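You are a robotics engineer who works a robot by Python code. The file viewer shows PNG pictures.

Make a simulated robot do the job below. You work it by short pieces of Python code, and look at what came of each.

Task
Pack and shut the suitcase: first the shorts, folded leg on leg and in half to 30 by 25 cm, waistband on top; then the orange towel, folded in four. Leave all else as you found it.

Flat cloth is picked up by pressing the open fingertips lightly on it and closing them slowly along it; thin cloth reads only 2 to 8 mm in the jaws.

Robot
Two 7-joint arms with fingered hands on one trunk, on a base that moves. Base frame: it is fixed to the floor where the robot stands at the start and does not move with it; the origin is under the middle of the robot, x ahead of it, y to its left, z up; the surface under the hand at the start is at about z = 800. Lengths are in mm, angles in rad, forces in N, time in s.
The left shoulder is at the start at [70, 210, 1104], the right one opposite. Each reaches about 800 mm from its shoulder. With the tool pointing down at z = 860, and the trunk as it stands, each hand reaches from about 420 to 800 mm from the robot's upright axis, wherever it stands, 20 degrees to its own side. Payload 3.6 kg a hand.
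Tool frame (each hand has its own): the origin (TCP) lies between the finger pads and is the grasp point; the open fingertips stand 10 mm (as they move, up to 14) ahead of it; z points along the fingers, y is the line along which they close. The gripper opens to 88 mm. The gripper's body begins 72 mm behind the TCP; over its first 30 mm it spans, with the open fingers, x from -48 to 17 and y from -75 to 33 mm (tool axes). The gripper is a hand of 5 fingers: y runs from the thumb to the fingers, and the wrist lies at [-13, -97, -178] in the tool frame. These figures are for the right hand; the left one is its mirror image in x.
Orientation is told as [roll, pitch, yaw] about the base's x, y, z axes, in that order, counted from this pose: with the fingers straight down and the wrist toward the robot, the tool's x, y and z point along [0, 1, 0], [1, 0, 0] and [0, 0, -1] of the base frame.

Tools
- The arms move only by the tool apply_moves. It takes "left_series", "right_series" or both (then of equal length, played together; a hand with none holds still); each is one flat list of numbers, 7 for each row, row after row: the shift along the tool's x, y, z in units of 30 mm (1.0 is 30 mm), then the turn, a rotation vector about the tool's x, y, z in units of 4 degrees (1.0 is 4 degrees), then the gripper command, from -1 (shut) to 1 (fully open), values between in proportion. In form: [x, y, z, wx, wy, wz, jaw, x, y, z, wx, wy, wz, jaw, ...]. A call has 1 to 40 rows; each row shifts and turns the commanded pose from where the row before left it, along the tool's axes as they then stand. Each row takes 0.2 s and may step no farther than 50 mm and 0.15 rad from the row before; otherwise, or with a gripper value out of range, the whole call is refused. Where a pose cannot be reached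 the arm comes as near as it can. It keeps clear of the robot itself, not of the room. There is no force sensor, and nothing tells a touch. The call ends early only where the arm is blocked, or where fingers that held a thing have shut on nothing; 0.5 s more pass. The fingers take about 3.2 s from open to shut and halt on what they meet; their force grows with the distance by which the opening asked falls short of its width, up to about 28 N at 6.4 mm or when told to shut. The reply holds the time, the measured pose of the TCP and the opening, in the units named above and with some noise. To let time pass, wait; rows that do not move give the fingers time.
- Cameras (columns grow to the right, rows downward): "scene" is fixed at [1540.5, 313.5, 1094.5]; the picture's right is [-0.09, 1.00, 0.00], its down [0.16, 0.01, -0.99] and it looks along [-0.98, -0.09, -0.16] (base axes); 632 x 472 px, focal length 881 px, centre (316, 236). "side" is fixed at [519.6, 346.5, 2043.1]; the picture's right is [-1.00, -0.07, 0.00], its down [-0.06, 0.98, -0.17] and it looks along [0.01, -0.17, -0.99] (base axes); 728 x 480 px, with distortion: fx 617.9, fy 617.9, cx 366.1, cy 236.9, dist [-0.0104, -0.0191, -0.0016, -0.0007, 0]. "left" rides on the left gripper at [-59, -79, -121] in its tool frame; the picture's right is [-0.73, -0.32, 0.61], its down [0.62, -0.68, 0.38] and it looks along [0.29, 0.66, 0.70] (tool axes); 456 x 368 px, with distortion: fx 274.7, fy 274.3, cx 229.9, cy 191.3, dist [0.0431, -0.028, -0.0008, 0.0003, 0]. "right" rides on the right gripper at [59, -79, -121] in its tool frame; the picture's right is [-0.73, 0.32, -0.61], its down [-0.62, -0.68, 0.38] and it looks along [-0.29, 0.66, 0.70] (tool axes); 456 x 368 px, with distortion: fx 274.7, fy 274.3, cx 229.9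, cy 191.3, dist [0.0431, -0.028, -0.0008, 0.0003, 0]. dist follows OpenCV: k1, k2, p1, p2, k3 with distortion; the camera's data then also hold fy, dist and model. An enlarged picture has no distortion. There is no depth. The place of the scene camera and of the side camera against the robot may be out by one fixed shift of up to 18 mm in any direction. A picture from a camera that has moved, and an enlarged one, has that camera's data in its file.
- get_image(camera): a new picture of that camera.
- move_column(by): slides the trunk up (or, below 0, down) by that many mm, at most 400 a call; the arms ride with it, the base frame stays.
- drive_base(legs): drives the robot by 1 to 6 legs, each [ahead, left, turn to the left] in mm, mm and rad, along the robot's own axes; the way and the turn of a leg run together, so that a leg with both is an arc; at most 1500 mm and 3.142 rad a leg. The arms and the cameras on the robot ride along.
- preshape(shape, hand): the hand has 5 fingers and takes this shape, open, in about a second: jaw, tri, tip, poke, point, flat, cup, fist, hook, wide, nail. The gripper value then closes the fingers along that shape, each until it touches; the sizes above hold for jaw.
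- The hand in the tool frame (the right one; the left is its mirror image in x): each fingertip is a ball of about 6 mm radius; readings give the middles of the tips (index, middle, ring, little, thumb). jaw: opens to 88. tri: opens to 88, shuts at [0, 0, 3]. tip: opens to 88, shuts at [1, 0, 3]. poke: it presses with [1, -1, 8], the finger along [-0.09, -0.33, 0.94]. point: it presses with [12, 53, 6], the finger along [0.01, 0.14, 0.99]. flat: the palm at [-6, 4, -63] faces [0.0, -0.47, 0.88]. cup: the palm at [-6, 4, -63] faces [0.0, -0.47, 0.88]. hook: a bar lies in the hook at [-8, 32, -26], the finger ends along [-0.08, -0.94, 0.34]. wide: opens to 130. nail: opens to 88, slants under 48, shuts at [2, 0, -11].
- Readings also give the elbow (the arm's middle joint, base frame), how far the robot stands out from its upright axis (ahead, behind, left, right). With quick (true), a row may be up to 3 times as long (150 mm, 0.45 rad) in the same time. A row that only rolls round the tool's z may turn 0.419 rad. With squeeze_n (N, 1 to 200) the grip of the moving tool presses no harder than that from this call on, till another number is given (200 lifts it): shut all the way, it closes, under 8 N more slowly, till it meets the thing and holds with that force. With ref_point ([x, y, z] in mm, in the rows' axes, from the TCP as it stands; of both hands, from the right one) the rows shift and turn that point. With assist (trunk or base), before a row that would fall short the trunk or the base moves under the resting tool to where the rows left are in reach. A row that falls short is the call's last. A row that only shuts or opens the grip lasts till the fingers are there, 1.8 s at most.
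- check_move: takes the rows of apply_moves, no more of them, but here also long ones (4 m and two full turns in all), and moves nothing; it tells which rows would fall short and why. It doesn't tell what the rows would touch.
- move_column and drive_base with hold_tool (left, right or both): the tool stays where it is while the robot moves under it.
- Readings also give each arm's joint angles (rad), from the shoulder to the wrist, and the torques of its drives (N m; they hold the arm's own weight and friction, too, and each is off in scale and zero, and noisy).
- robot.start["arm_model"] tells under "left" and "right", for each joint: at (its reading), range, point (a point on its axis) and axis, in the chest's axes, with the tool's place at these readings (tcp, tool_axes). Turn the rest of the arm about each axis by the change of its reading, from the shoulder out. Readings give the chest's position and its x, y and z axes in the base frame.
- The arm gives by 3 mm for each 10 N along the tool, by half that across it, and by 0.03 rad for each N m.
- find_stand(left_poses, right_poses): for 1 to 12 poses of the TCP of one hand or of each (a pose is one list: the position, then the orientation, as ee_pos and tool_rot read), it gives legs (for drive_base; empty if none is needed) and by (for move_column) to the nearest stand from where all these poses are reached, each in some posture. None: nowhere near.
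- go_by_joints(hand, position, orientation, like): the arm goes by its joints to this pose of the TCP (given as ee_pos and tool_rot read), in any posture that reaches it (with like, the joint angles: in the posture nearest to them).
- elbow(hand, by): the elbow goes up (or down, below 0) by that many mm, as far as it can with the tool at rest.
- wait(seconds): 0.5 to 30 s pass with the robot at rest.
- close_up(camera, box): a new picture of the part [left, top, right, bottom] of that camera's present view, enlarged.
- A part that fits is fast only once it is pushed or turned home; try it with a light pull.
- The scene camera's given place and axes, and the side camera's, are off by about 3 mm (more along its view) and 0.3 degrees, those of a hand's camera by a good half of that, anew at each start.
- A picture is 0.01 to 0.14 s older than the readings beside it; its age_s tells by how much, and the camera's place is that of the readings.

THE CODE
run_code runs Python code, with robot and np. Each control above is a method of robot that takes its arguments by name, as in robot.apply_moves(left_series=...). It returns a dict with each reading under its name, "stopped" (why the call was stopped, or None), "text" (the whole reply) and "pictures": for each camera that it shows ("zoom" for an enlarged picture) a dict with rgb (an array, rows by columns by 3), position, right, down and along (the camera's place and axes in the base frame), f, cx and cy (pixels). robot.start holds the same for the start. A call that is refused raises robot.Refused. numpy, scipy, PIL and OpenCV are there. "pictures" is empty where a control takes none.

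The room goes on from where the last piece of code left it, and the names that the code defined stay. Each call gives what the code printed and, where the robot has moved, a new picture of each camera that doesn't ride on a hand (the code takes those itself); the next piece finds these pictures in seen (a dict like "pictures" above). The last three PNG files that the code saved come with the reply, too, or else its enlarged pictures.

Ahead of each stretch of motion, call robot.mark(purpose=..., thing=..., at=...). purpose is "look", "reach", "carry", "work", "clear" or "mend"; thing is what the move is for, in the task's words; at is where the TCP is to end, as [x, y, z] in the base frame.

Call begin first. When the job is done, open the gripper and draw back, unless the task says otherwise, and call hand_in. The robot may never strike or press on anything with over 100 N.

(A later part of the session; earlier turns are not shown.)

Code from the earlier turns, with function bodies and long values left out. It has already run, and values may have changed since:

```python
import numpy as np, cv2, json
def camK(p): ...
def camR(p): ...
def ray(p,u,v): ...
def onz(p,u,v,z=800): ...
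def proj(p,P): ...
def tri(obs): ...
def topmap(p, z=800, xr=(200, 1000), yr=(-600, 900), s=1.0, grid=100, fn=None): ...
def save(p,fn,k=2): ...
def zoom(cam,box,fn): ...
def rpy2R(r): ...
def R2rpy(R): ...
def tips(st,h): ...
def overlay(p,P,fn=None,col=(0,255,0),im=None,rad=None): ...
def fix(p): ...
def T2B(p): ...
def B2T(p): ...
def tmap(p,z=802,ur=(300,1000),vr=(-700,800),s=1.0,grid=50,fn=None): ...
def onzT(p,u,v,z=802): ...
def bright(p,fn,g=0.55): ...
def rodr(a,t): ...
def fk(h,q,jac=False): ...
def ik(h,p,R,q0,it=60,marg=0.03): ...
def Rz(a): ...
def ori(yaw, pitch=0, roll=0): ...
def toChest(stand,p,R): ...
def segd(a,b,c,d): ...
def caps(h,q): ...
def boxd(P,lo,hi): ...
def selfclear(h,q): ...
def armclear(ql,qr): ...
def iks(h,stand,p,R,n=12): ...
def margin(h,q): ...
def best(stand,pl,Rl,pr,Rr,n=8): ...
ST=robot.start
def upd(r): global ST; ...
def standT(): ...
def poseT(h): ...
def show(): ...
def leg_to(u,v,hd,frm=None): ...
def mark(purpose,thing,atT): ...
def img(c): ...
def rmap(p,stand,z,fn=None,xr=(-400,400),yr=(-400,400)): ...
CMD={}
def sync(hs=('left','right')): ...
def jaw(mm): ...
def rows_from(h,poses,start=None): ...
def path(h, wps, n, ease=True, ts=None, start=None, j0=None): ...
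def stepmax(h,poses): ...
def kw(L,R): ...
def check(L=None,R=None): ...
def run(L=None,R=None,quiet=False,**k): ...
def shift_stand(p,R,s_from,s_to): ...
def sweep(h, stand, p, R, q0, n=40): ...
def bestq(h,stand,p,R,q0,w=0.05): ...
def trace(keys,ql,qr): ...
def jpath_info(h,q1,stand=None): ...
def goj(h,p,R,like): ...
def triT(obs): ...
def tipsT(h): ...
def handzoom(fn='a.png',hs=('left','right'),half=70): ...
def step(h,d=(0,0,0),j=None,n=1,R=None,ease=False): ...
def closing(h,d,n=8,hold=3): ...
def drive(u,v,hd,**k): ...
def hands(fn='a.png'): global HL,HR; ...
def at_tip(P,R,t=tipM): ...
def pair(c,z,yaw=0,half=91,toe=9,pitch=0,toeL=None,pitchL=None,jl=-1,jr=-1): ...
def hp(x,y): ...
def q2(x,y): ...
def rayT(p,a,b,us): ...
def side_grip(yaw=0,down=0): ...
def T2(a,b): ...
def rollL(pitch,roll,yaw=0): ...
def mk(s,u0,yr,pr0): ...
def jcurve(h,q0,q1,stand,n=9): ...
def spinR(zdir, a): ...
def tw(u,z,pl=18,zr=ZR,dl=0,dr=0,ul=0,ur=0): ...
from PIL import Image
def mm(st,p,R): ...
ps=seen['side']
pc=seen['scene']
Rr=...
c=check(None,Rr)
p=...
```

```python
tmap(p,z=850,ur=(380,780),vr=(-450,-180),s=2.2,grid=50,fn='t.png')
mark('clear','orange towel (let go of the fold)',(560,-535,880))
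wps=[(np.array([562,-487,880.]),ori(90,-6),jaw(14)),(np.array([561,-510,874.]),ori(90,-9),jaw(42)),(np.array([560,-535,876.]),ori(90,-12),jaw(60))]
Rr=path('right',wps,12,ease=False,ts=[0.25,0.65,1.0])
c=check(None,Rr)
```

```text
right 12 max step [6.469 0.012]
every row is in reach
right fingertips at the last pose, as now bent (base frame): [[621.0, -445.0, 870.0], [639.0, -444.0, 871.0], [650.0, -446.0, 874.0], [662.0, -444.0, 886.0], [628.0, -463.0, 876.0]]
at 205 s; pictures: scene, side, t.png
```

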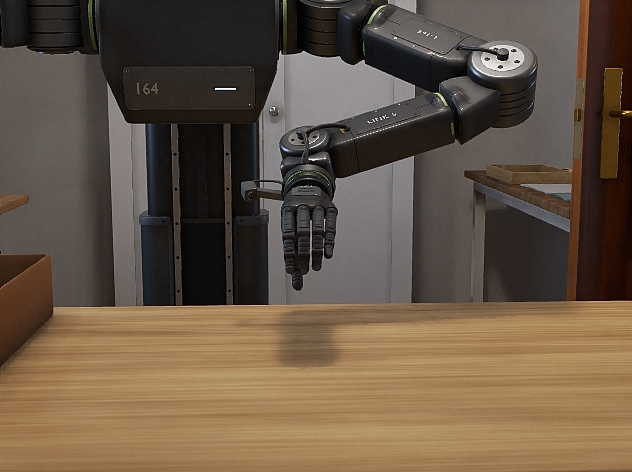

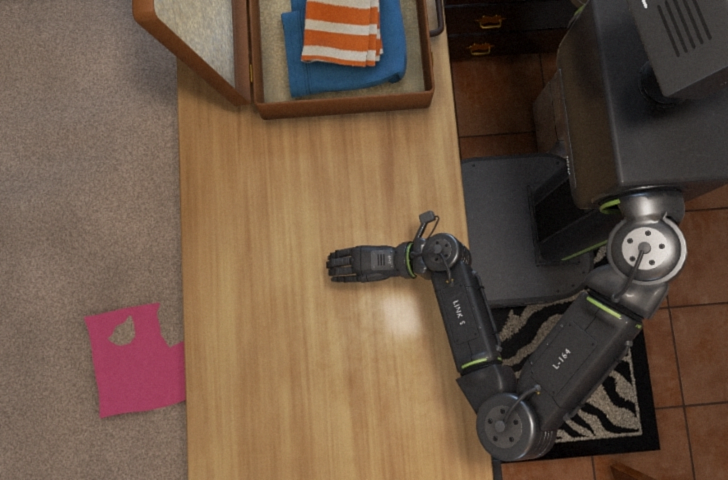

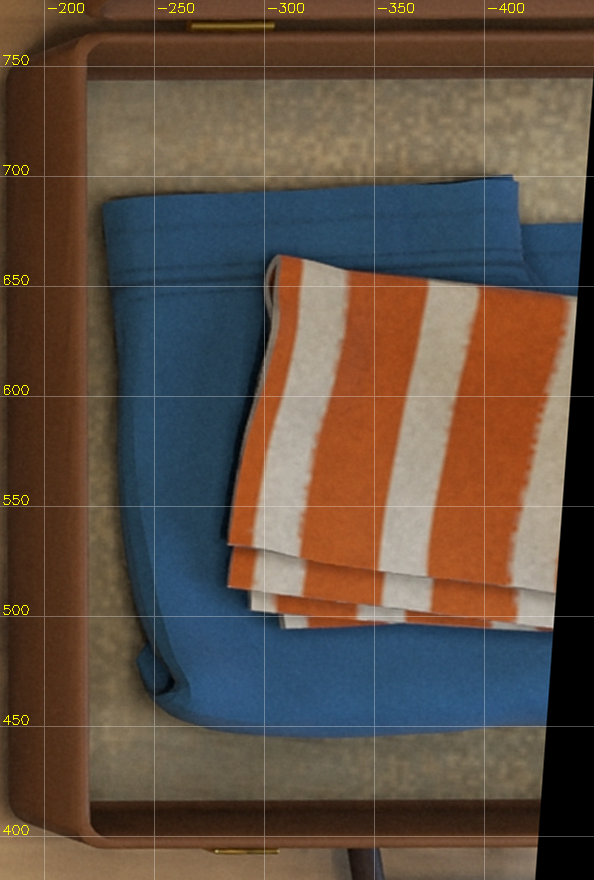

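```python
run(None,Rr)
print(tipsT('right'))
p=zoom('side',[230,0,460,150],'z.png')
HRp=img('right'); Image.fromarray(HRp['rgb']).resize((912,736),Image.LANCZOS).save('r.png')
```

```text
right off [ 0.2  1.1 -0.1] [ 0.1 -0.  -0.1]
t 208.7 stand [105.1 -23.3   0.  101.8] stopped None
left [585.1 124.5 891.4] rpy [  0.3 -24.9  -3. ] open 68.8 q [ 1.09  0.93 -1.8   2.22 -0.19 -1.27  1.73] el [ 356.  414. 1104.]
right [ 560.2 -533.9  875.9] rpy [ 0.  11.9 89.9] open 60.5 q [ 1.43  1.19 -1.9   1.03  2.22 -1.28 -1.93] el [ 312. -510. 1177.]
[[ 556.2 -499.9  864.8]
 [ 569.8 -499.3  864.9]
 [ 583.1 -499.   868.7]
 [ 596.7 -494.3  878.2]
 [ 560.7 -570.8  880.5]]
at 209 s; pictures: scene, side, z.png, r.png
```

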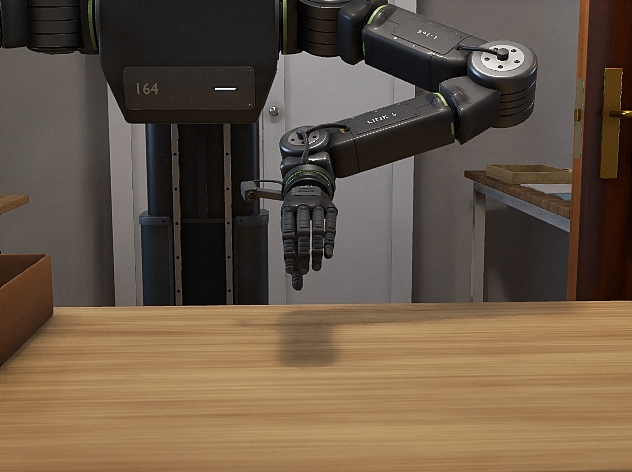

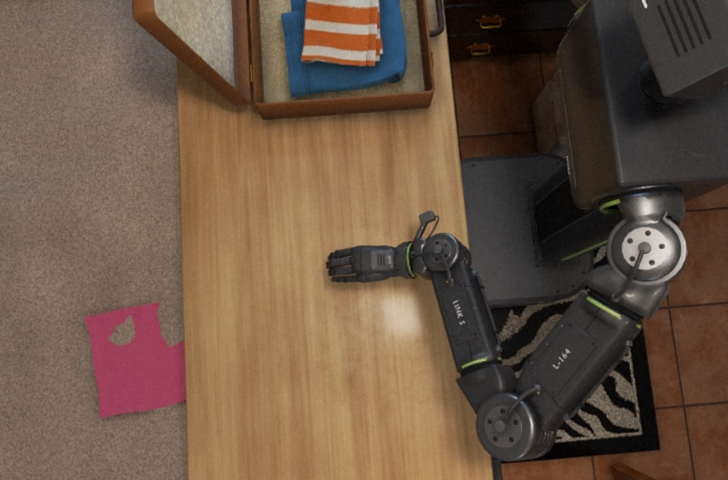

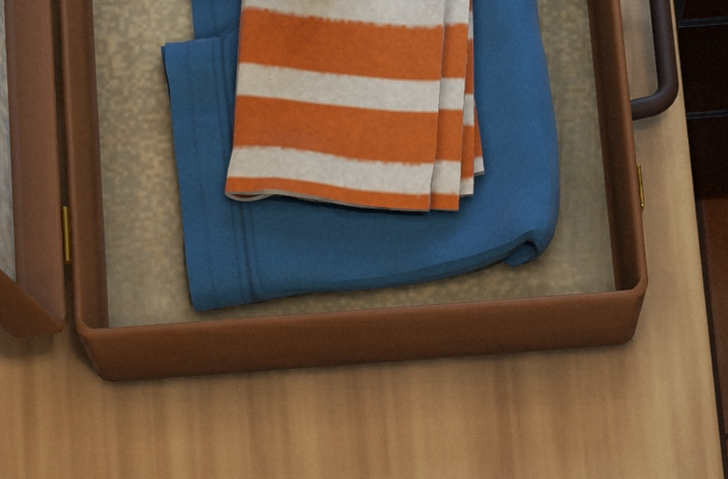

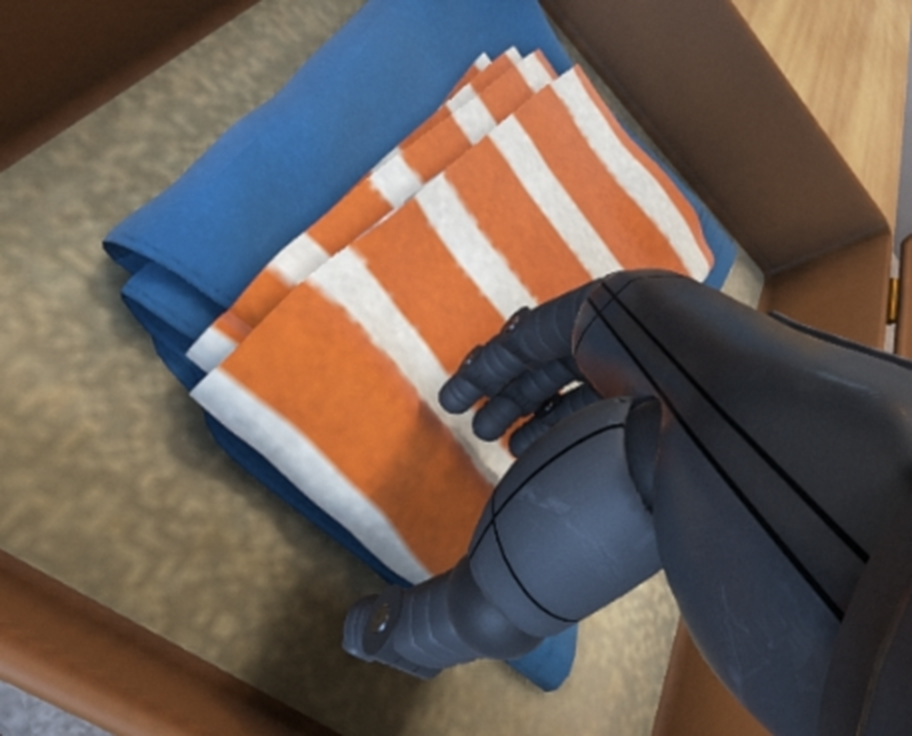

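```python
ph=zoom('right',[170,5,370,165],'zh.png')
tmap(HRp,z=845,ur=(400,760),vr=(-640,-180),s=2.2,grid=50,fn='t.png')
ps2=zoom('side',[295,0,395,80],'z.png')
```

```text
at 209 s; pictures: zh.png, t.png, z.png
```

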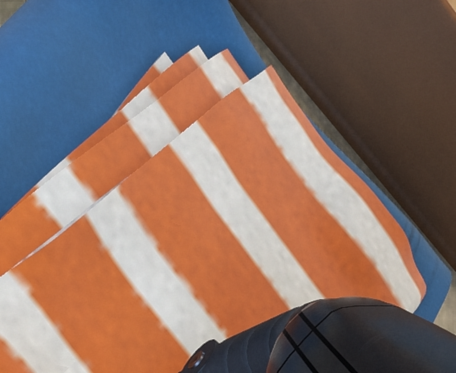

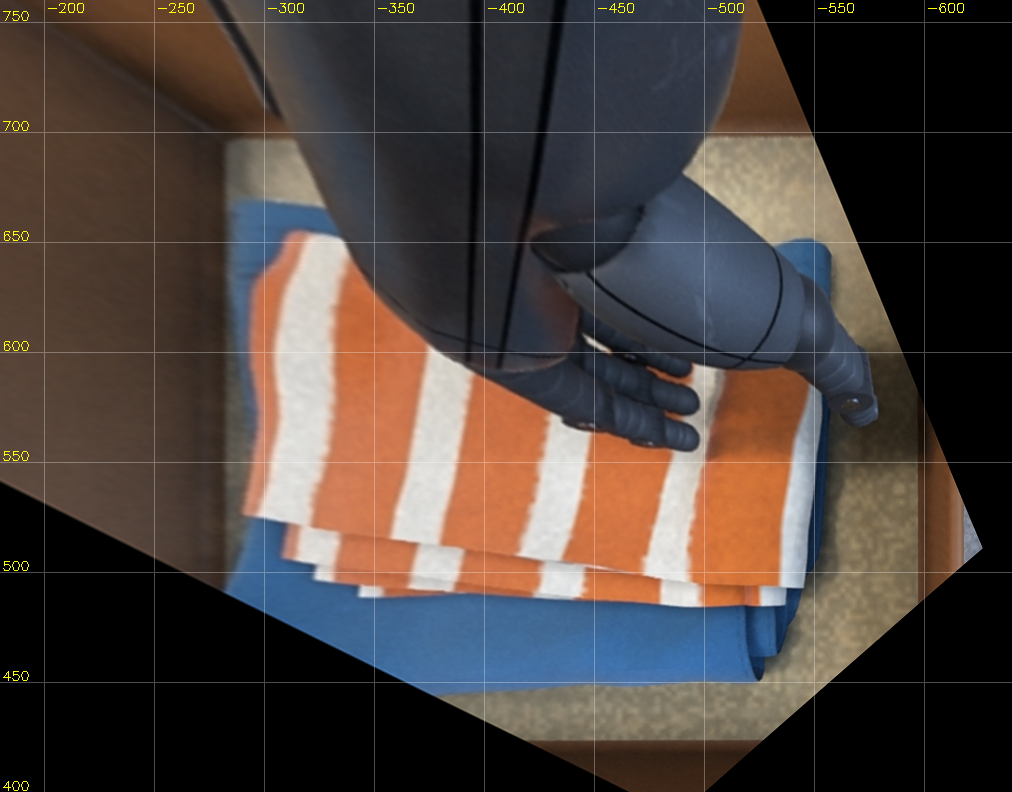

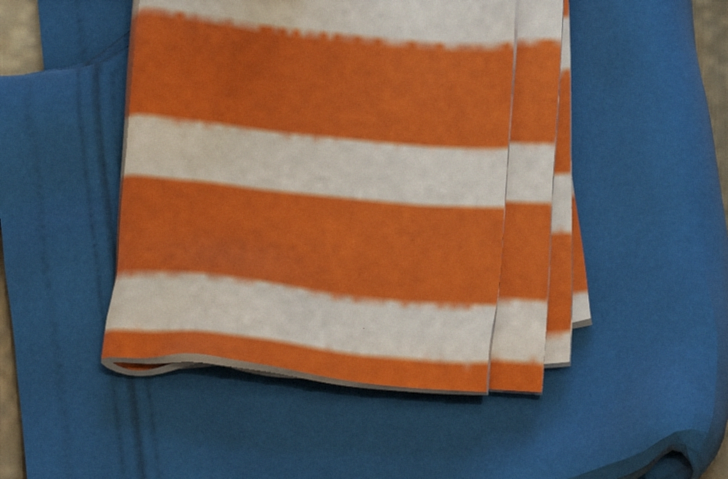

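```python
C=[]
for a,b in [((488,391),(271,66)),((543,390),(227,49)),((570,362),(197,45)),((591,320),(164,52))]:
    r=triT([(ps2,*a),(ph,*b)]); print(r); C.append(np.array(r[0]))
C=np.array(C); print(np.round(np.linalg.norm(C[:,None,:2]-C[None,:,:2],axis=2),1))
print(triT([(ps2,104,356),(ph,421,296)]))
```

```text
(array([ 529.4, -288.1,  843.6]), [array([5.6, 0.2]), array([2.6, 3.3])])
(array([ 509.8, -291.4,  834.7]), [array([ 5.9, -0.2]), array([2.9, 3.6])])
(array([ 499. , -302.6,  831.9]), [array([ 7. , -0.4]), array([3.6, 4.5])])
(array([ 490.4, -319.4,  828.6]), [array([ 6.6, -0.6]), array([3.6, 4.4])])
[[ 0.  19.9 33.7 50. ]
 [19.9  0.  15.6 34.1]
 [33.7 15.6  0.  18.9]
 [50.  34.1 18.9  0. ]]
(array([ 661.5, -311.7,  839.5]), [array([6.2, 2.6]), array([3. , 3.3])])
at 209 s; pictures: none, as the robot has not moved
```

```python
mark('mend','orange towel (square the upper half on the lower)',(682,-368,842))
Rr=path('right',[(np.array([590,-490,895.]),ori(89,-8),jaw(68)),(np.array([660,-400,892.]),ori(87,-2),jaw(78)),(np.array([683,-368,864.]),ori(87,1),jaw(80))],11)
c=check(None,Rr)
if 'fall short' not in c['text']:
    run(None,Rr); print(tipsT('right'))
    HRp=img('right'); Image.fromarray(HRp['rgb']).resize((912,736),Image.LANCZOS).save('r.png')
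    p=zoom('side',[250,0,420,110],'z.png')
```

```text
right 11 max step [26.386  0.026]
every row is in reach
right fingertips at the last pose, as now bent (base frame): [[719.0, -234.0, 861.0], [734.0, -233.0, 861.0], [747.0, -232.0, 865.0], [759.0, -229.0, 876.0], [730.0, -307.0, 860.0]]
right off [-0.6  1.1  0.1] [0.1 0.2 0.1]
t 211.5 stand [105.1 -23.3   0.  102.6] stopped None
left [585.  124.9 891.3] rpy [  0.3 -24.9  -3. ] open 68.8 q [ 1.09  0.93 -1.8   2.22 -0.19 -1.27  1.73] el [ 356.  414. 1105.]
right [ 682.4 -366.9  864.1] rpy [ 0.2 -1.1 87.1] open 81.0 q [ 1.31  0.7  -1.74  0.61  2.43 -1.32 -1.84] el [ 417. -411. 1135.]
[[ 679.4 -320.8  862.6]
 [ 694.5 -321.7  860.9]
 [ 707.9 -322.9  865.3]
 [ 720.3 -325.5  877.9]
 [ 679.4 -412.1  861.1]]
at 211 s; pictures: scene, side, r.png, z.png
```

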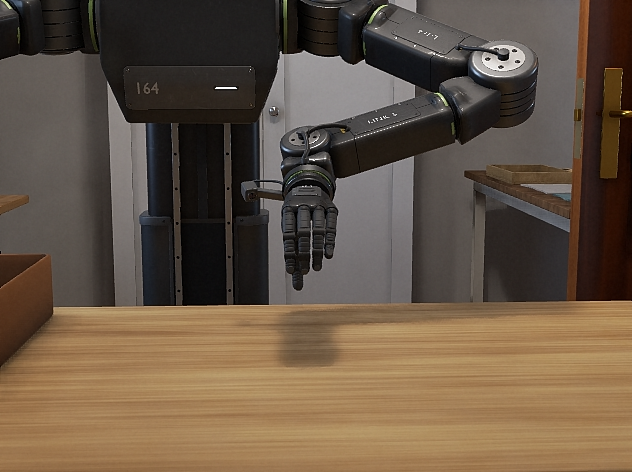

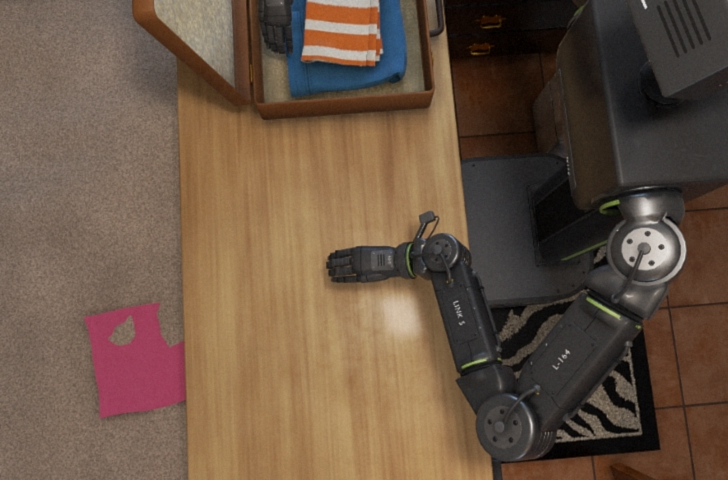

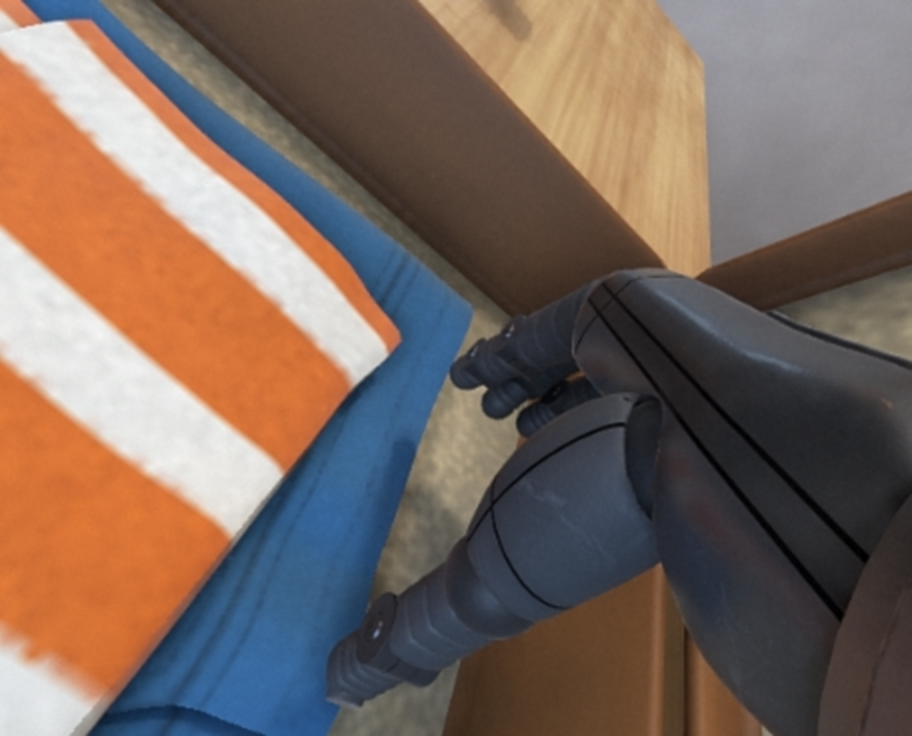

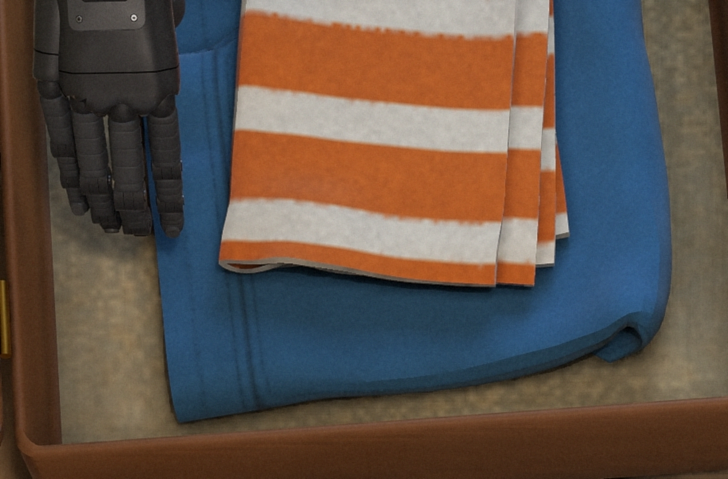

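```python
f=lambda x,y:((x-0.5)/2,(y-0.5)/2)
for nm,a,b in [('wb corner',(180,422),(472,305)),('towel corner',(219,259),(400,340)),('s1',(229,199),(352,386)),('s2',(233,130),(285,472)),('s3',(237,86),(236,535)),('s4',(243,11),(108,698)),('L1',(496,286),(84,21)),('seam',(228,43),(135,708)),('index',(173,230),(464,374))]:
    print(nm,triT([(p,*a),(HRp,*f(*b))]))
```

```text
wb corner (array([ 689.2, -239.6,  817.6]), [array([1.2, 0.3]), array([0.4, 0.4])])
towel corner (array([ 661.2, -311. ,  841.7]), [array([6.2, 0.8]), array([3.3, 2.6])])
s1 (array([ 654.3, -341.2,  843.1]), [array([6.8, 0.8]), array([4.1, 3.1])])
s2 (array([ 650.3, -377.5,  842.6]), [array([7. , 0.8]), array([5.1, 3.6])])
s3 (array([ 647.1, -399. ,  845.4]), [array([6.4, 0.8]), array([5.4, 3.6])])
s4 (array([ 642. , -437. ,  848.3]), [array([6. , 0.8]), array([6.7, 4. ])])
L1 (array([ 528.6, -288.7,  842.8]), [array([ 5.1, -2.8]), array([5. , 3.7])])
seam (array([ 652. , -435.3,  822.8]), [array([5.9, 1.1]), array([5.4, 3.7])])
index (array([ 682. , -319.7,  857.2]), [array([4.9, 1.3]), array([2.6, 2.2])])
at 211 s; pictures: none, as the robot has not moved
```

```python
R_=ori(87,0)
Rr=path('right',[(np.array([678,-378,840.]),R_,jaw(80))],3)
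Rr+=path('right',[(np.array([649,-383,839.5]),R_,jaw(80))],7,start=(Rr[-1][0],R_))
c=check(None,Rr)
if 'fall short' not in c['text']:
    run(None,Rr); print(tipsT('right'))
    HRp=img('right'); Image.fromarray(HRp['rgb']).resize((912,736),Image.LANCZOS).save('r.png')
    p=zoom('side',[250,0,420,110],'z.png')
```

```text
right 10 max step [10.983  0.007]
every row is in reach
right fingertips at the last pose, as now bent (base frame): [[686.0, -244.0, 836.0], [701.0, -243.0, 835.0], [714.0, -241.0, 839.0], [727.0, -242.0, 853.0], [699.0, -335.0, 837.0]]
right off [-0.3  1.1  0.3] [0.3 0.2 0.1]
t 213.8 stand [105.1 -23.3   0.  100.6] stopped None
left [585.  124.8 891.4] rpy [  0.3 -24.9  -3. ] open 68.8 q [ 1.09  0.93 -1.8   2.23 -0.19 -1.27  1.73] el [ 356.  414. 1104.]
right [ 648.7 -381.9  839.8] rpy [ 0.2 -0.3 87.1] open 81.0 q [ 1.3   0.84 -1.82  0.83  2.45 -1.2  -1.84] el [ 392. -444. 1136.]
[[ 645.7 -335.9  837.6]
 [ 660.9 -336.7  836. ]
 [ 674.2 -337.9  840.4]
 [ 686.7 -340.3  853. ]
 [ 645.8 -427.2  837.5]]
at 214 s; pictures: scene, side, r.png, z.png
```

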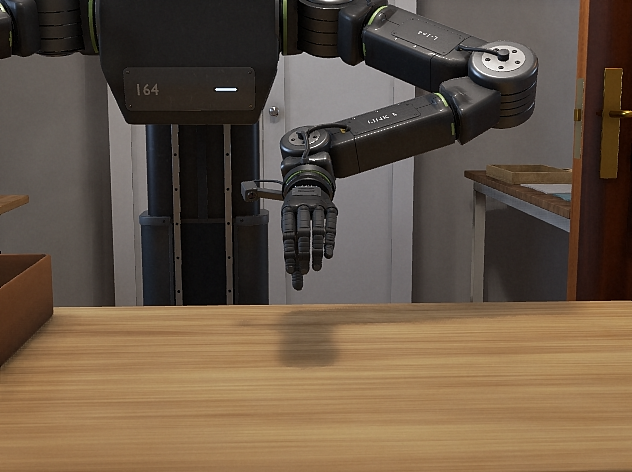

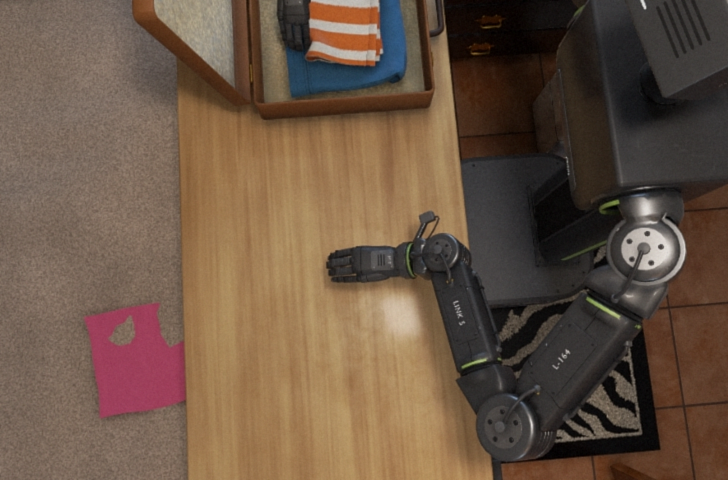

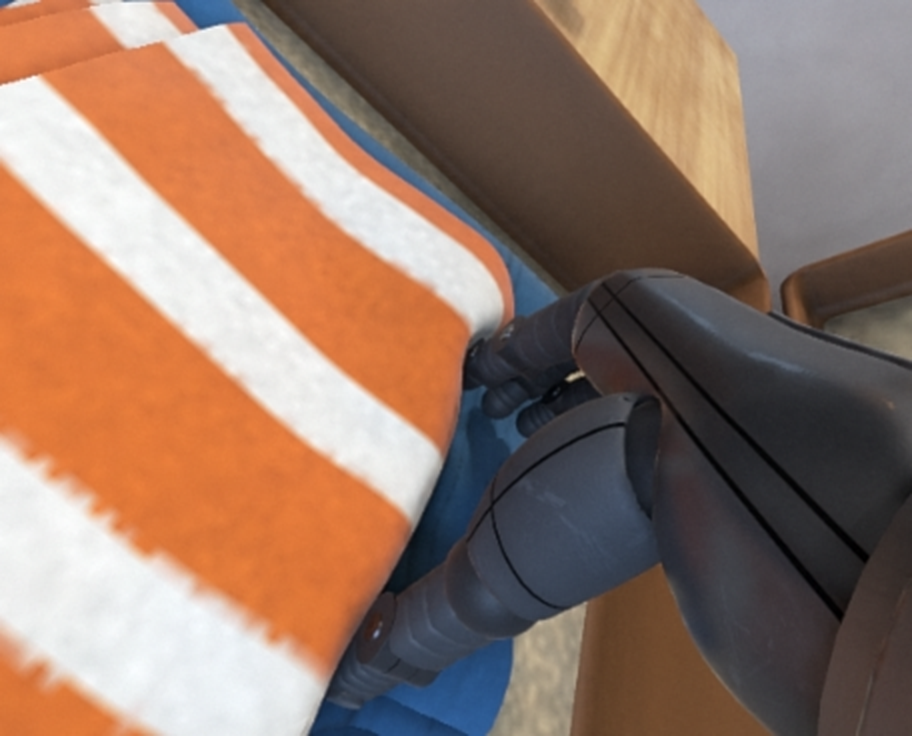

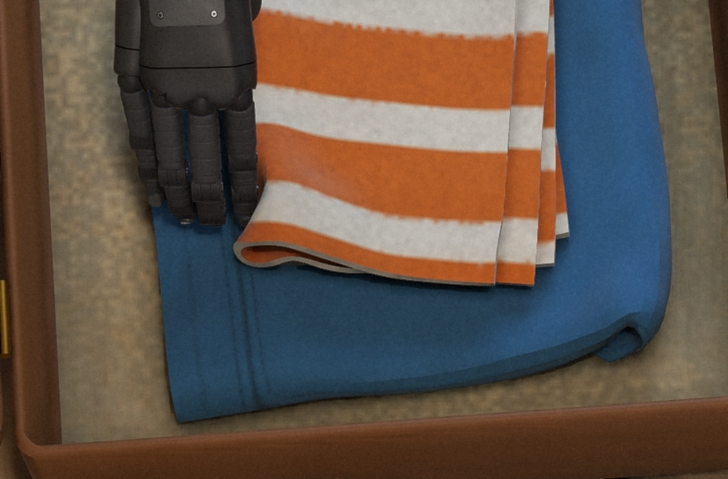

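```python
P0,R0m=poseT('right'); TT=(R0m.T@(tipsT('right')-P0).T).T; print(np.round(TT,1))
R_=ori(87,-6)
tI=TT[0]; tM=TT[1]
Pc=np.array([542,-322,844.5])-R_@tI
print(Pc, np.round([Pc+R_@t for t in TT],1))
mark('mend','orange towel (draw the top layer square)',Pc+[-25,0,0])
Rr=path('right',[(np.array([654,-381,868.]),ori(87,-2),jaw(80)),(np.array([625,-376,884.]),ori(87,-4),jaw(80)),(np.array([565,-368,876.]),R_,jaw(80)),(Pc+[0,0,8],R_,jaw(80)),(Pc,R_,jaw(80))],12)
Rr+=path('right',[(Pc+[-10,0,0],R_,jaw(80))],4,start=(Pc,R_))
c=check(None,Rr)
if 'fall short' not in c['text']:
    run(None,Rr); print(tipsT('right'))
    HRp=img('right'); Image.fromarray(HRp['rgb']).resize((912,736),Image.LANCZOS).save('r.png')
    p=zoom('side',[250,0,420,110],'z.png')
```

```text
[[  5.3  45.8   2.4]
 [ -9.9  45.7   4. ]
 [-23.3  45.2  -0.4]
 [-35.8  43.5 -13.1]
 [  0.6 -45.4   2.1]]
[ 544.91128951 -367.46771595  851.71444946] [[ 542.  -322.   844.5]
 [ 557.2 -323.   843. ]
 [ 570.5 -323.7  847.4]
 [ 583.  -324.8  860.2]
 [ 542.  -412.8  854.4]]
right 16 max step [18.524  0.017]
every row is in reach
right fingertips at the last pose, as now bent (base frame): [[571.0, -245.0, 844.0], [586.0, -244.0, 843.0], [599.0, -242.0, 847.0], [612.0, -241.0, 861.0], [584.0, -335.0, 855.0]]
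right off [0.5 1.6 0.1] [ 0.3 -0.1 -0.1]
t 217.4 stand [105.1 -23.3   0.  102.2] stopped None
left [585.1 124.7 891.3] rpy [  0.3 -24.9  -3. ] open 68.8 q [ 1.09  0.93 -1.8   2.22 -0.19 -1.27  1.73] el [ 356.  414. 1104.]
right [ 535.4 -365.9  851.8] rpy [-0.1  5.7 86.9] open 81.0 q [ 1.44  1.24 -1.96  1.62  2.13 -0.9  -1.48] el [ 297. -517. 1178.]
[[ 532.5 -320.3  844.9]
 [ 547.  -321.4  843.5]
 [ 561.1 -322.2  847.8]
 [ 573.5 -323.3  860.6]
 [ 532.4 -411.1  854.2]]
at 217 s; pictures: scene, side, r.png, z.png
```

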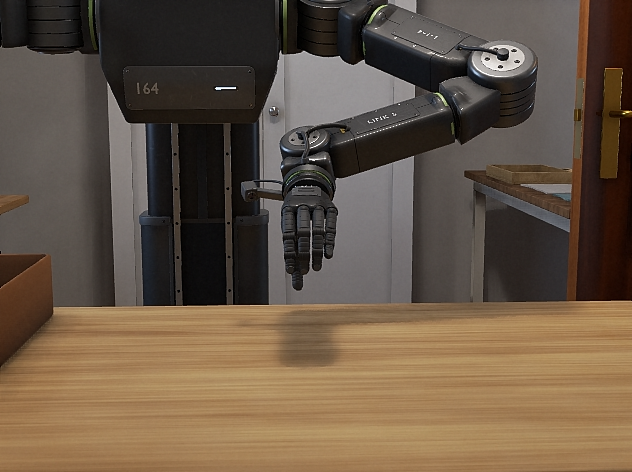

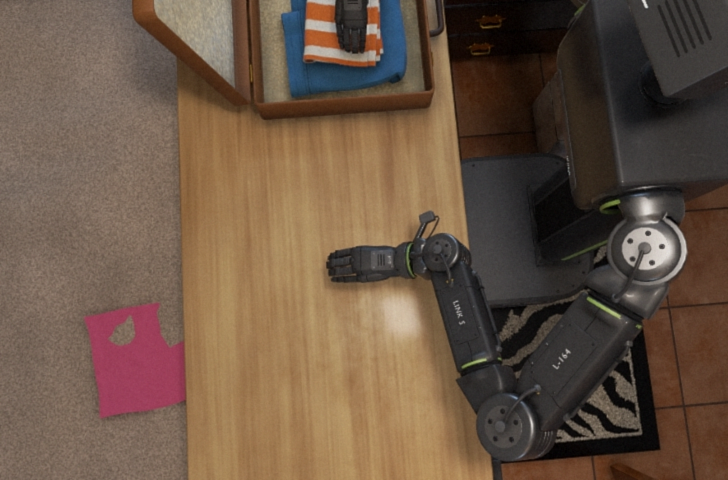

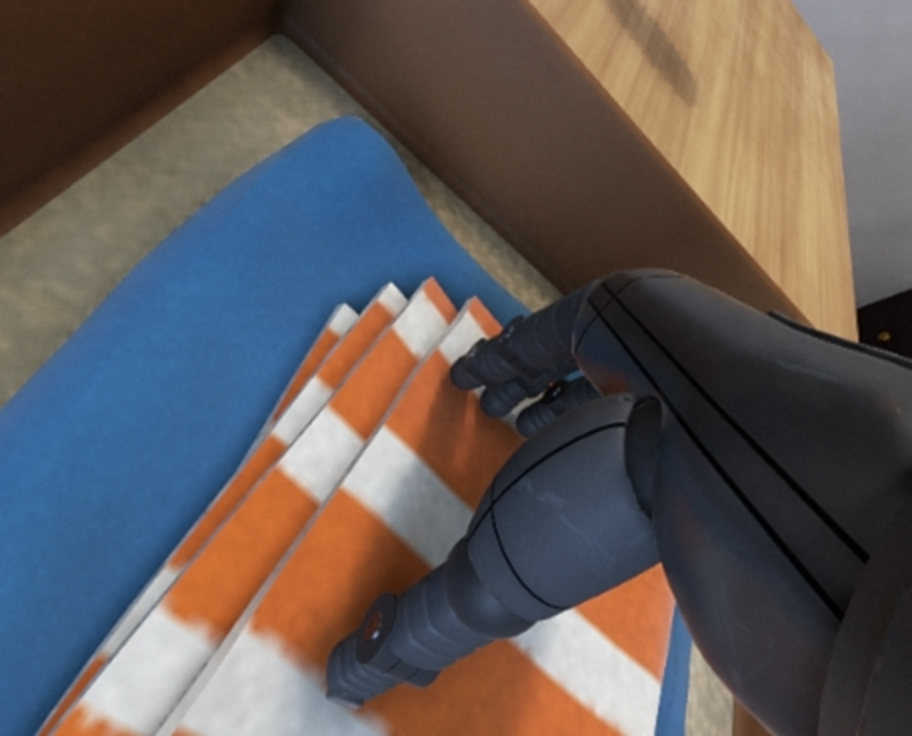

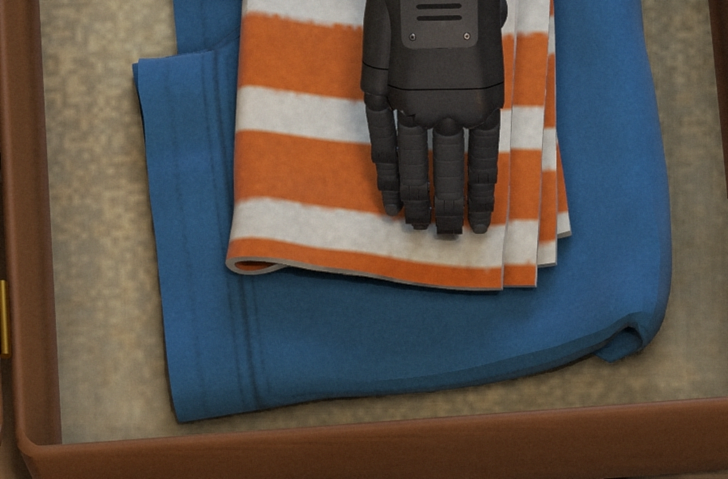

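```python
P1=CMD['right'][0]
Rr=path('right',[(P1+[1,0,-2.5],R_,jaw(80))],1)
Rr+=path('right',[(P1+[-10,0,-2.7],R_,jaw(80))],4,start=(Rr[-1][0],R_))
run(None,Rr); print(tipsT('right'))
HRp=img('right'); Image.fromarray(HRp['rgb']).resize((912,736),Image.LANCZOS).save('r.png')
p=zoom('side',[250,0,420,110],'z.png')
```

```text
right off [-0.2  1.7  0.1] [ 0.4 -0.1 -0.1]
t 218.7 stand [105.1 -23.3   0.  102.2] stopped None
left [585.  124.7 891.3] rpy [  0.3 -24.9  -3. ] open 68.8 q [ 1.09  0.93 -1.8   2.22 -0.19 -1.27  1.73] el [ 356.  414. 1104.]
right [ 524.7 -365.8  849.1] rpy [-0.1  5.6 86.9] open 79.5 q [ 1.43  1.27 -1.96  1.65  2.11 -0.89 -1.47] el [ 289. -521. 1178.]
[[ 521.3 -321.2  841.5]
 [ 536.3 -321.3  840.9]
 [ 550.4 -322.1  845.1]
 [ 562.8 -323.2  858. ]
 [ 521.7 -411.1  851.5]]
at 219 s; pictures: scene, side, r.png, z.png
```

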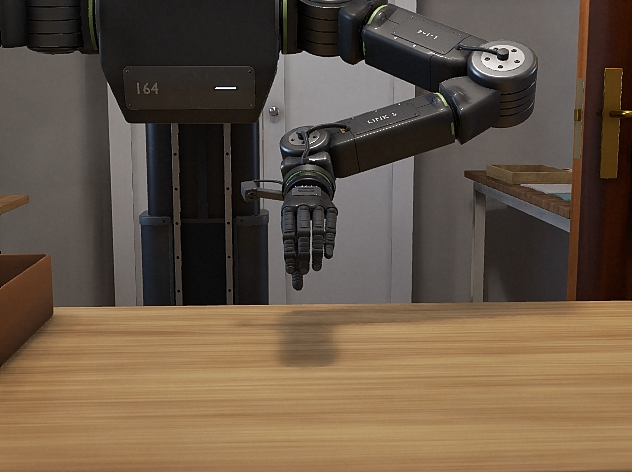

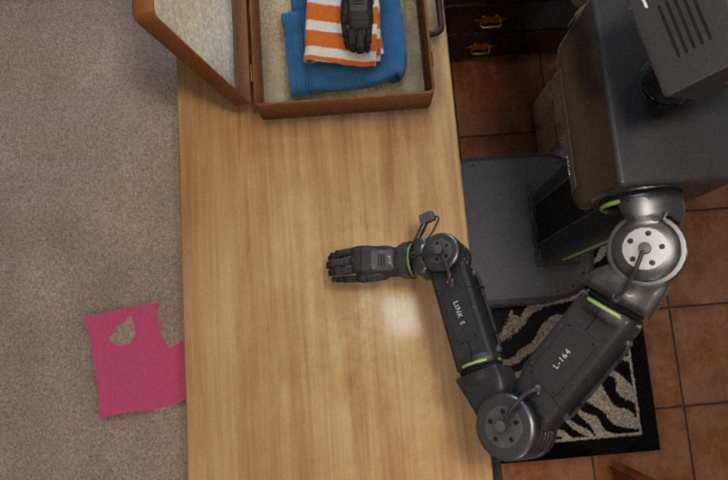

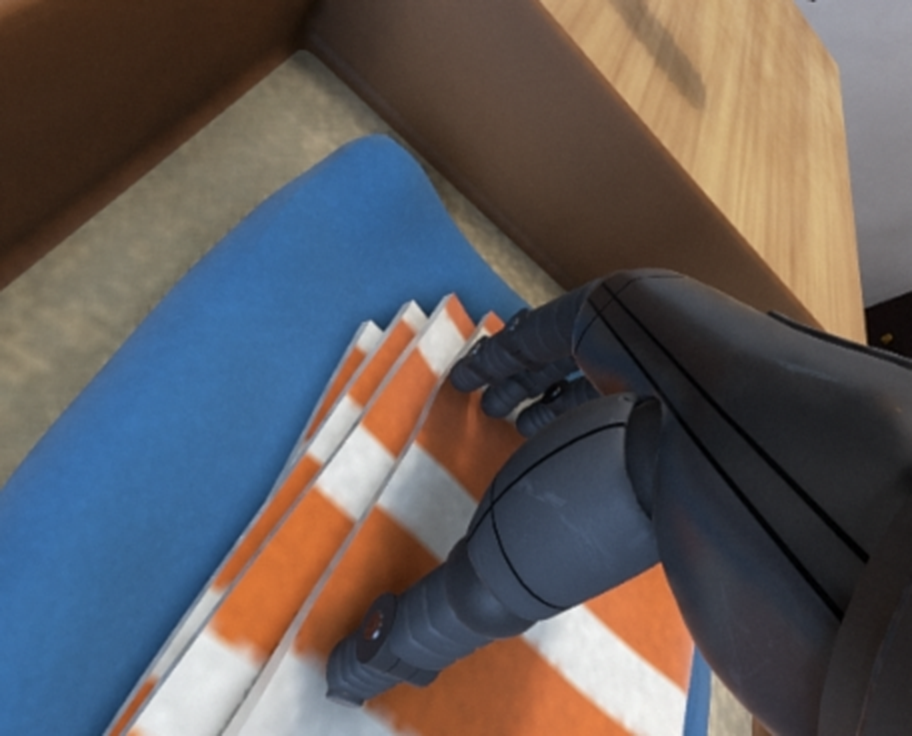

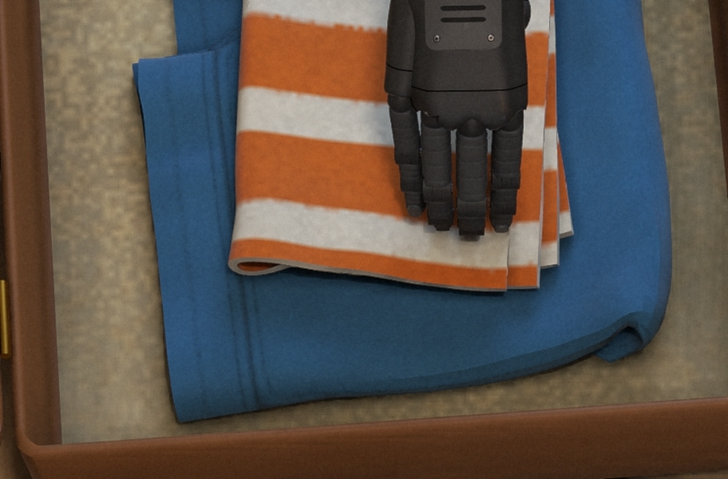

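```python
qr=np.array(ST['right_joint angles']); ql=np.array(ST['left_joint angles'])
H=np.array([761,0,884.])
def lidpt(th,r,n,v):
    t=np.radians(th); return np.array([H[0]-r*np.cos(t)+n*np.sin(t),v,H[2]+r*np.sin(t)+n*np.cos(t)])
def mq(h,st,p,R,q0):
    q=bestq(h,st,np.array(p,float),R,q0)
    return (None,-1) if q is None else (q,round(float(margin(h,q).min()),2))
ths=[104,90,70,50,30,15,4]
for st in [(105,-23,0,100),(105,-23,0,200),(60,-23,0,150),(20,-23,0,150)]:
  for v in (-300,-400,-500):
    for (f0,f1) in ((25,60),(40,65)):
        q=qr; out=[]
        for th in ths:
            ph_=f0+(f1-f0)*(104-th)/100
            q2,m=mq('right',st,lidpt(th,345,15,v),ori(0,ph_),q); out.append(m)
            if q2 is not None: q=q2
        print(st,v,f0,f1,out,np.round(q,1))
```

```text
(105, -23, 0, 100) -300 25 60 [0.65, 0.54, 0.3, -1, -1, -1, 0.18] [-0.9  1.2 -0.4  2.3 -1.7 -1.2  2.2]
(105, -23, 0, 100) -300 40 65 [0.63, 0.49, 0.22, -1, -1, -1, 0.24] [-0.9  1.1 -0.4  2.3 -1.8 -1.2  2.3]
(105, -23, 0, 100) -400 25 60 [0.51, 0.48, 0.45, 0.05, -1, 0.11, -1] [ 1.4  2.1 -2.4  2.4  1.5  0.9 -0.6]
(105, -23, 0, 100) -400 40 65 [0.86, 0.78, 0.38, 0.03, -1, -1, -1] [ 1.8  2.  -1.8  2.5 -0.  -0.5  1.5]
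(105, -23, 0, 100) -500 25 60 [-1, 0.77, 0.71, 0.35, 0.26, 0.4, 0.08] [ 1.2  1.8 -2.5  1.9  1.4  1.3 -0.2]
(105, -23, 0, 100) -500 40 65 [0.51, 0.57, 0.6, 0.33, 0.29, 0.31, -1] [ 1.2  2.  -2.3  2.1  1.3  1.1 -0.1]
(105, -23, 0, 200) -300 25 60 [0.65, 0.52, 0.25, -1, -1, 0.27, 0.39] [-0.7  0.8 -0.4  1.9 -2.  -1.   2.5]
(105, -23, 0, 200) -300 40 65 [-1, 0.51, 0.21, -1, 0.05, 0.31, 0.36] [-0.8 -0.   0.3  1.9 -0.2  0.7  0.4]
(105, -23, 0, 200) -400 25 60 [0.81, 0.81, 0.4, 0.1, -1, -1, -1] [ 2.   2.  -2.2  2.4 -0.1 -0.5  1.4]
(105, -23, 0, 200) -400 40 65 [0.0, -1, 0.32, 0.13, 0.22, -1, 0.45] [-0.7  0.1  0.5  1.7 -0.3  0.8  0.7]
(105, -23, 0, 200) -500 25 60 [0.54, 0.57, 0.53, 0.39, 0.44, 0.06, 0.47] [-0.7  0.3  0.6  1.5 -0.3  0.8  0.8]
(105, -23, 0, 200) -500 40 65 [0.53, 0.14, 0.48, 0.41, 0.37, -1, -1] [ 1.2  1.9 -2.2  2.   1.5  1.  -0.2]
(60, -23, 0, 150) -300 25 60 [0.58, 0.68, 0.43, 0.0, -1, 0.13, 0.4] [-0.7  0.9 -0.4  2.1 -1.7 -1.   2.3]
(60, -23, 0, 150) -300 40 65 [-1, 0.57, 0.37, 0.0, -1, 0.21, 0.45] [-0.7  0.9 -0.4  2.  -1.9 -1.   2.4]
(60, -23, 0, 150) -400 25 60 [0.38, 0.66, 0.58, 0.18, 0.11, -1, 0.29] [-0.9  1.2 -0.2  2.  -1.7 -1.1  2.6]
(60, -23, 0, 150) -400 40 65 [0.06, -1, -1, 0.18, 0.16, 0.03, 0.45] [-0.7  0.2  0.4  1.9 -0.2  0.6  0.6]
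(60, -23, 0, 150) -500 25 60 [-1, 0.54, 0.66, 0.46, 0.4, 0.33, 0.45] [-0.7  0.4  0.6  1.7 -0.2  0.6  0.8]
(60, -23, 0, 150) -500 40 65 [-1, 1.11, 0.77, 0.45, 0.44, 0.17, -1] [ 1.3  1.7 -2.4  1.9  1.5  1.2 -0.2]
(20, -23, 0, 150) -300 25 60 [-1, 0.65, 0.51, 0.14, 0.01, 0.2, 0.45] [-0.5  1.  -0.5  2.1 -1.6 -0.9  2.2]
(20, -23, 0, 150) -300 40 65 [-1, -1, 0.46, 0.14, 0.07, 0.27, 0.47] [-0.6  0.1  0.2  2.  -0.2  0.4  0.4]
(20, -23, 0, 150) -400 25 60 [-1, 0.84, 0.74, 0.31, 0.19, 0.25, 0.4] [-0.7  1.2 -0.3  1.9 -1.7 -1.   2.6]
(20, -23, 0, 150) -400 40 65 [-1, -1, -1, 0.3, 0.24, 0.42, 0.46] [-0.7  0.6  0.1  1.9  0.6  0.6 -0.1]
(20, -23, 0, 150) -500 25 60 [-1, 0.57, 0.79, 0.5, 0.3, 0.09, 0.05] [ 0.7  1.5 -1.9  1.7 -1.5 -1.4  3. ]
(20, -23, 0, 150) -500 40 65 [-1, 0.5, 0.05, 0.48, 0.45, 0.21, 0.45] [-0.7  0.8  0.2  1.6  0.7  0.8  0.1]
at 219 s; pictures: none, as the robot has not moved
```

```python
def lidR(th,alpha,delta,side=1):
    t=np.radians(th); rh=np.array([-np.cos(t),0,np.sin(t)]); nh=np.array([np.sin(t),0,np.cos(t)]); vh=np.array([0,1.,0])
    a=np.radians(alpha); z=-np.cos(a)*rh-side*np.sin(a)*vh; y=nh; x=np.cross(y,z)
    d=np.radians(delta); z2=np.cos(d)*z+np.sin(d)*y; y2=np.cross(z2,x)
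    return np.column_stack([x,y2,z2])
print(np.round(lidR(0,0,-25)-ori(0,65),3))
def track(h,st,poses,q0,w=0.3):
    q=q0; out=[]; qs=[]
    for i,(p,R) in enumerate(poses):
        q2=bestq(h,st,np.array(p,float),R,q,w=0.05 if i==0 else w)
        if q2 is None: out.append(-1); qs.append(None)
        else: q=q2; out.append(round(float(margin(h,q).min()),2)); qs.append(q)
    return out,qs
ths=[104,95,85,72,60,48,36,24,12,4]
for st in [(105,-23,0,100),(105,-23,0,180)]:
  for alpha,r,v in ((90,270,-222),(90,310,-222),(70,320,-222),(45,340,-225),(30,345,-250)):
    for d0,d1 in ((0,-30),(20,-30),(-20,-30)):
        poses=[(lidpt(th,r,15,v),lidR(th,alpha,d0+(d1-d0)*(104-th)/100)) for th in ths]
        out,qs=track('left',st,poses,ql)
        print(st[3],alpha,r,d0,d1,out,None if qs[0] is None else np.round(qs[0],1),None if qs[-1] is None else np.round(qs[-1],1))
```

```text
[[ 0.  0. -0.]
 [ 0.  0. -0.]
 [-0. -0. -0.]]
100 90 270 0 -30 [-1, 0.32, 0.48, 0.57, 0.62, 0.65, 0.68, 0.69, 0.68, 0.66] None [ 0.7  0.3 -1.4  1.5 -0.3  0.4  1.1]
100 90 270 20 -30 [0.24, 0.36, 0.44, 0.48, 0.52, 0.54, 0.55, 0.56, 0.56, 0.56] [ 1.5 -0.2 -1.5  0.7  0.5 -0.3  2.7] [ 0.5  0.2 -1.   1.5 -1.   0.6  1.5]
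100 90 270 -20 -30 [-1, -1, 0.26, 0.52, 0.62, 0.68, 0.7, 0.71, 0.69, 0.67] None [ 0.7  0.3 -1.4  1.5 -0.1  0.4  1. ]
100 90 310 0 -30 [-1, 0.29, 0.51, 0.6, 0.64, 0.68, 0.7, 0.72, 0.71, 0.7] None [ 0.6  0.3 -1.3  1.6 -0.5  0.4  1.2]
100 90 310 20 -30 [0.19, 0.37, 0.44, 0.52, 0.57, 0.6, 0.62, 0.63, 0.63, 0.62] [ 1.5 -0.2 -1.5  0.6  0.8 -0.3  2.4] [ 0.4  0.2 -1.1  1.6 -1.   0.5  1.6]
100 90 310 -20 -30 [-1, -1, 0.28, 0.55, 0.67, 0.72, 0.74, 0.74, 0.74, 0.72] None [ 0.7  0.3 -1.5  1.6 -0.1  0.3  0.9]
100 70 320 0 -30 [-1, 0.21, 0.46, 0.57, 0.61, 0.57, 0.48, 0.47, 0.55, 0.66] None [ 0.3  0.3 -1.2  1.9 -0.6 -0.   1. ]
100 70 320 20 -30 [-1, 0.35, 0.49, 0.58, 0.65, 0.54, 0.48, 0.49, 0.57, 0.66] None [ 0.6  0.3 -1.5  1.9 -1.3 -0.3  2. ]
100 70 320 -20 -30 [-1, -1, 0.28, 0.54, 0.62, 0.63, 0.49, 0.46, 0.54, 0.66] None [ 0.3  0.3 -1.2  1.9 -0.3 -0.   0.8]
100 45 340 0 -30 [-1, -1, 0.31, 0.47, 0.44, 0.36, 0.12, 0.0, 0.44, 0.54] None [ 0.4  0.2 -1.6  1.9 -1.1 -0.9  1.5]
100 45 340 20 -30 [-1, 0.11, 0.37, 0.47, 0.44, 0.23, 0.0, -1, -1, -1] None None
100 45 340 -20 -30 [-1, -1, -1, 0.45, 0.45, 0.47, 0.25, 0.0, 0.42, 0.46] None [ 0.5  0.2 -1.7  1.9 -1.1 -1.   1.6]
100 30 345 0 -30 [-1, -1, -1, 0.31, 0.37, 0.28, 0.09, -1, -1, -1] None None
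100 30 345 20 -30 [-1, -1, 0.14, 0.32, 0.31, 0.19, -1, -1, -1, -1] None None
100 30 345 -20 -30 [-1, -1, -1, 0.23, 0.38, 0.35, 0.16, -1, -1, -1] None None
180 90 270 0 -30 [-1, 0.24, 0.42, 0.51, 0.56, 0.59, 0.6, 0.6, 0.57, 0.54] None [ 0.5  0.1 -1.2  1.2 -0.4  0.7  1. ]
180 90 270 20 -30 [0.16, 0.3, 0.36, 0.39, 0.42, 0.45, 0.47, 0.47, 0.46, 0.45] [ 1.3 -0.2 -1.4  0.5  0.2 -0.2  2.8] [ 0.4  0.  -0.9  1.2 -0.9  0.8  1.3]
180 90 270 -20 -30 [-1, -1, -1, 0.46, 0.57, 0.62, 0.63, 0.62, 0.59, 0.54] None [ 0.6  0.1 -1.3  1.2 -0.4  0.7  1. ]
180 90 310 0 -30 [-1, 0.28, 0.47, 0.56, 0.61, 0.64, 0.66, 0.66, 0.63, 0.6] None [ 0.5  0.2 -1.2  1.3 -0.5  0.6  1. ]
180 90 310 20 -30 [0.14, 0.33, 0.41, 0.46, 0.49, 0.52, 0.53, 0.53, 0.52, 0.5] [ 1.4 -0.3 -1.5  0.4  0.6 -0.2  2.6] [ 0.3  0.1 -0.9  1.3 -0.9  0.7  1.3]
180 90 310 -20 -30 [-1, -1, 0.25, 0.53, 0.63, 0.68, 0.69, 0.68, 0.65, 0.6] None [ 0.5  0.2 -1.3  1.3 -0.4  0.6  1. ]
180 70 320 0 -30 [-1, 0.23, 0.46, 0.54, 0.58, 0.62, 0.61, 0.66, 0.65, 0.6] None [ 0.2  0.2 -1.1  1.6 -0.4  0.2  0.7]
180 70 320 20 -30 [-1, 0.36, 0.49, 0.59, 0.65, 0.65, 0.63, 0.68, 0.47, 0.45] None [ 0.7  0.3 -1.8  1.6 -1.8 -0.5  2.5]
180 70 320 -20 -30 [-1, -1, 0.3, 0.55, 0.63, 0.65, 0.61, 0.64, 0.66, 0.62] None [ 0.2  0.2 -1.2  1.6 -0.1  0.2  0.5]
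180 45 340 0 -30 [-1, -1, 0.36, 0.53, 0.45, 0.3, 0.25, 0.43, 0.47, 0.47] None [ 0.5  0.2 -1.8  1.7 -1.3 -0.9  1.9]
180 45 340 20 -30 [-1, 0.19, 0.4, 0.45, 0.32, 0.18, 0.44, 0.51, 0.6, 0.56] None [ 0.4  0.2 -1.7  1.7 -1.4 -0.9  1.8]
180 45 340 -20 -30 [-1, -1, 0.11, 0.47, 0.45, 0.42, 0.25, 0.42, 0.51, 0.46] None [ 0.5  0.2 -1.8  1.7 -1.3 -1.   1.9]
180 30 345 0 -30 [-1, -1, 0.07, 0.34, 0.35, 0.22, -1, -1, -1, 0.37] None [ 0.2 -0.  -1.6  1.5 -1.5 -1.   1.7]
180 30 345 20 -30 [-1, -1, 0.19, 0.32, 0.24, 0.07, -1, -1, -1, 0.37] None [ 0.2 -0.  -1.6  1.5 -1.5 -1.   1.7]
180 30 345 -20 -30 [-1, -1, -1, 0.28, 0.39, 0.31, 0.08, -1, -1, 0.37] None [ 0.2 -0.  -1.6  1.5 -1.5 -1.   1.7]
at 219 s; pictures: none, as the robot has not moved
```

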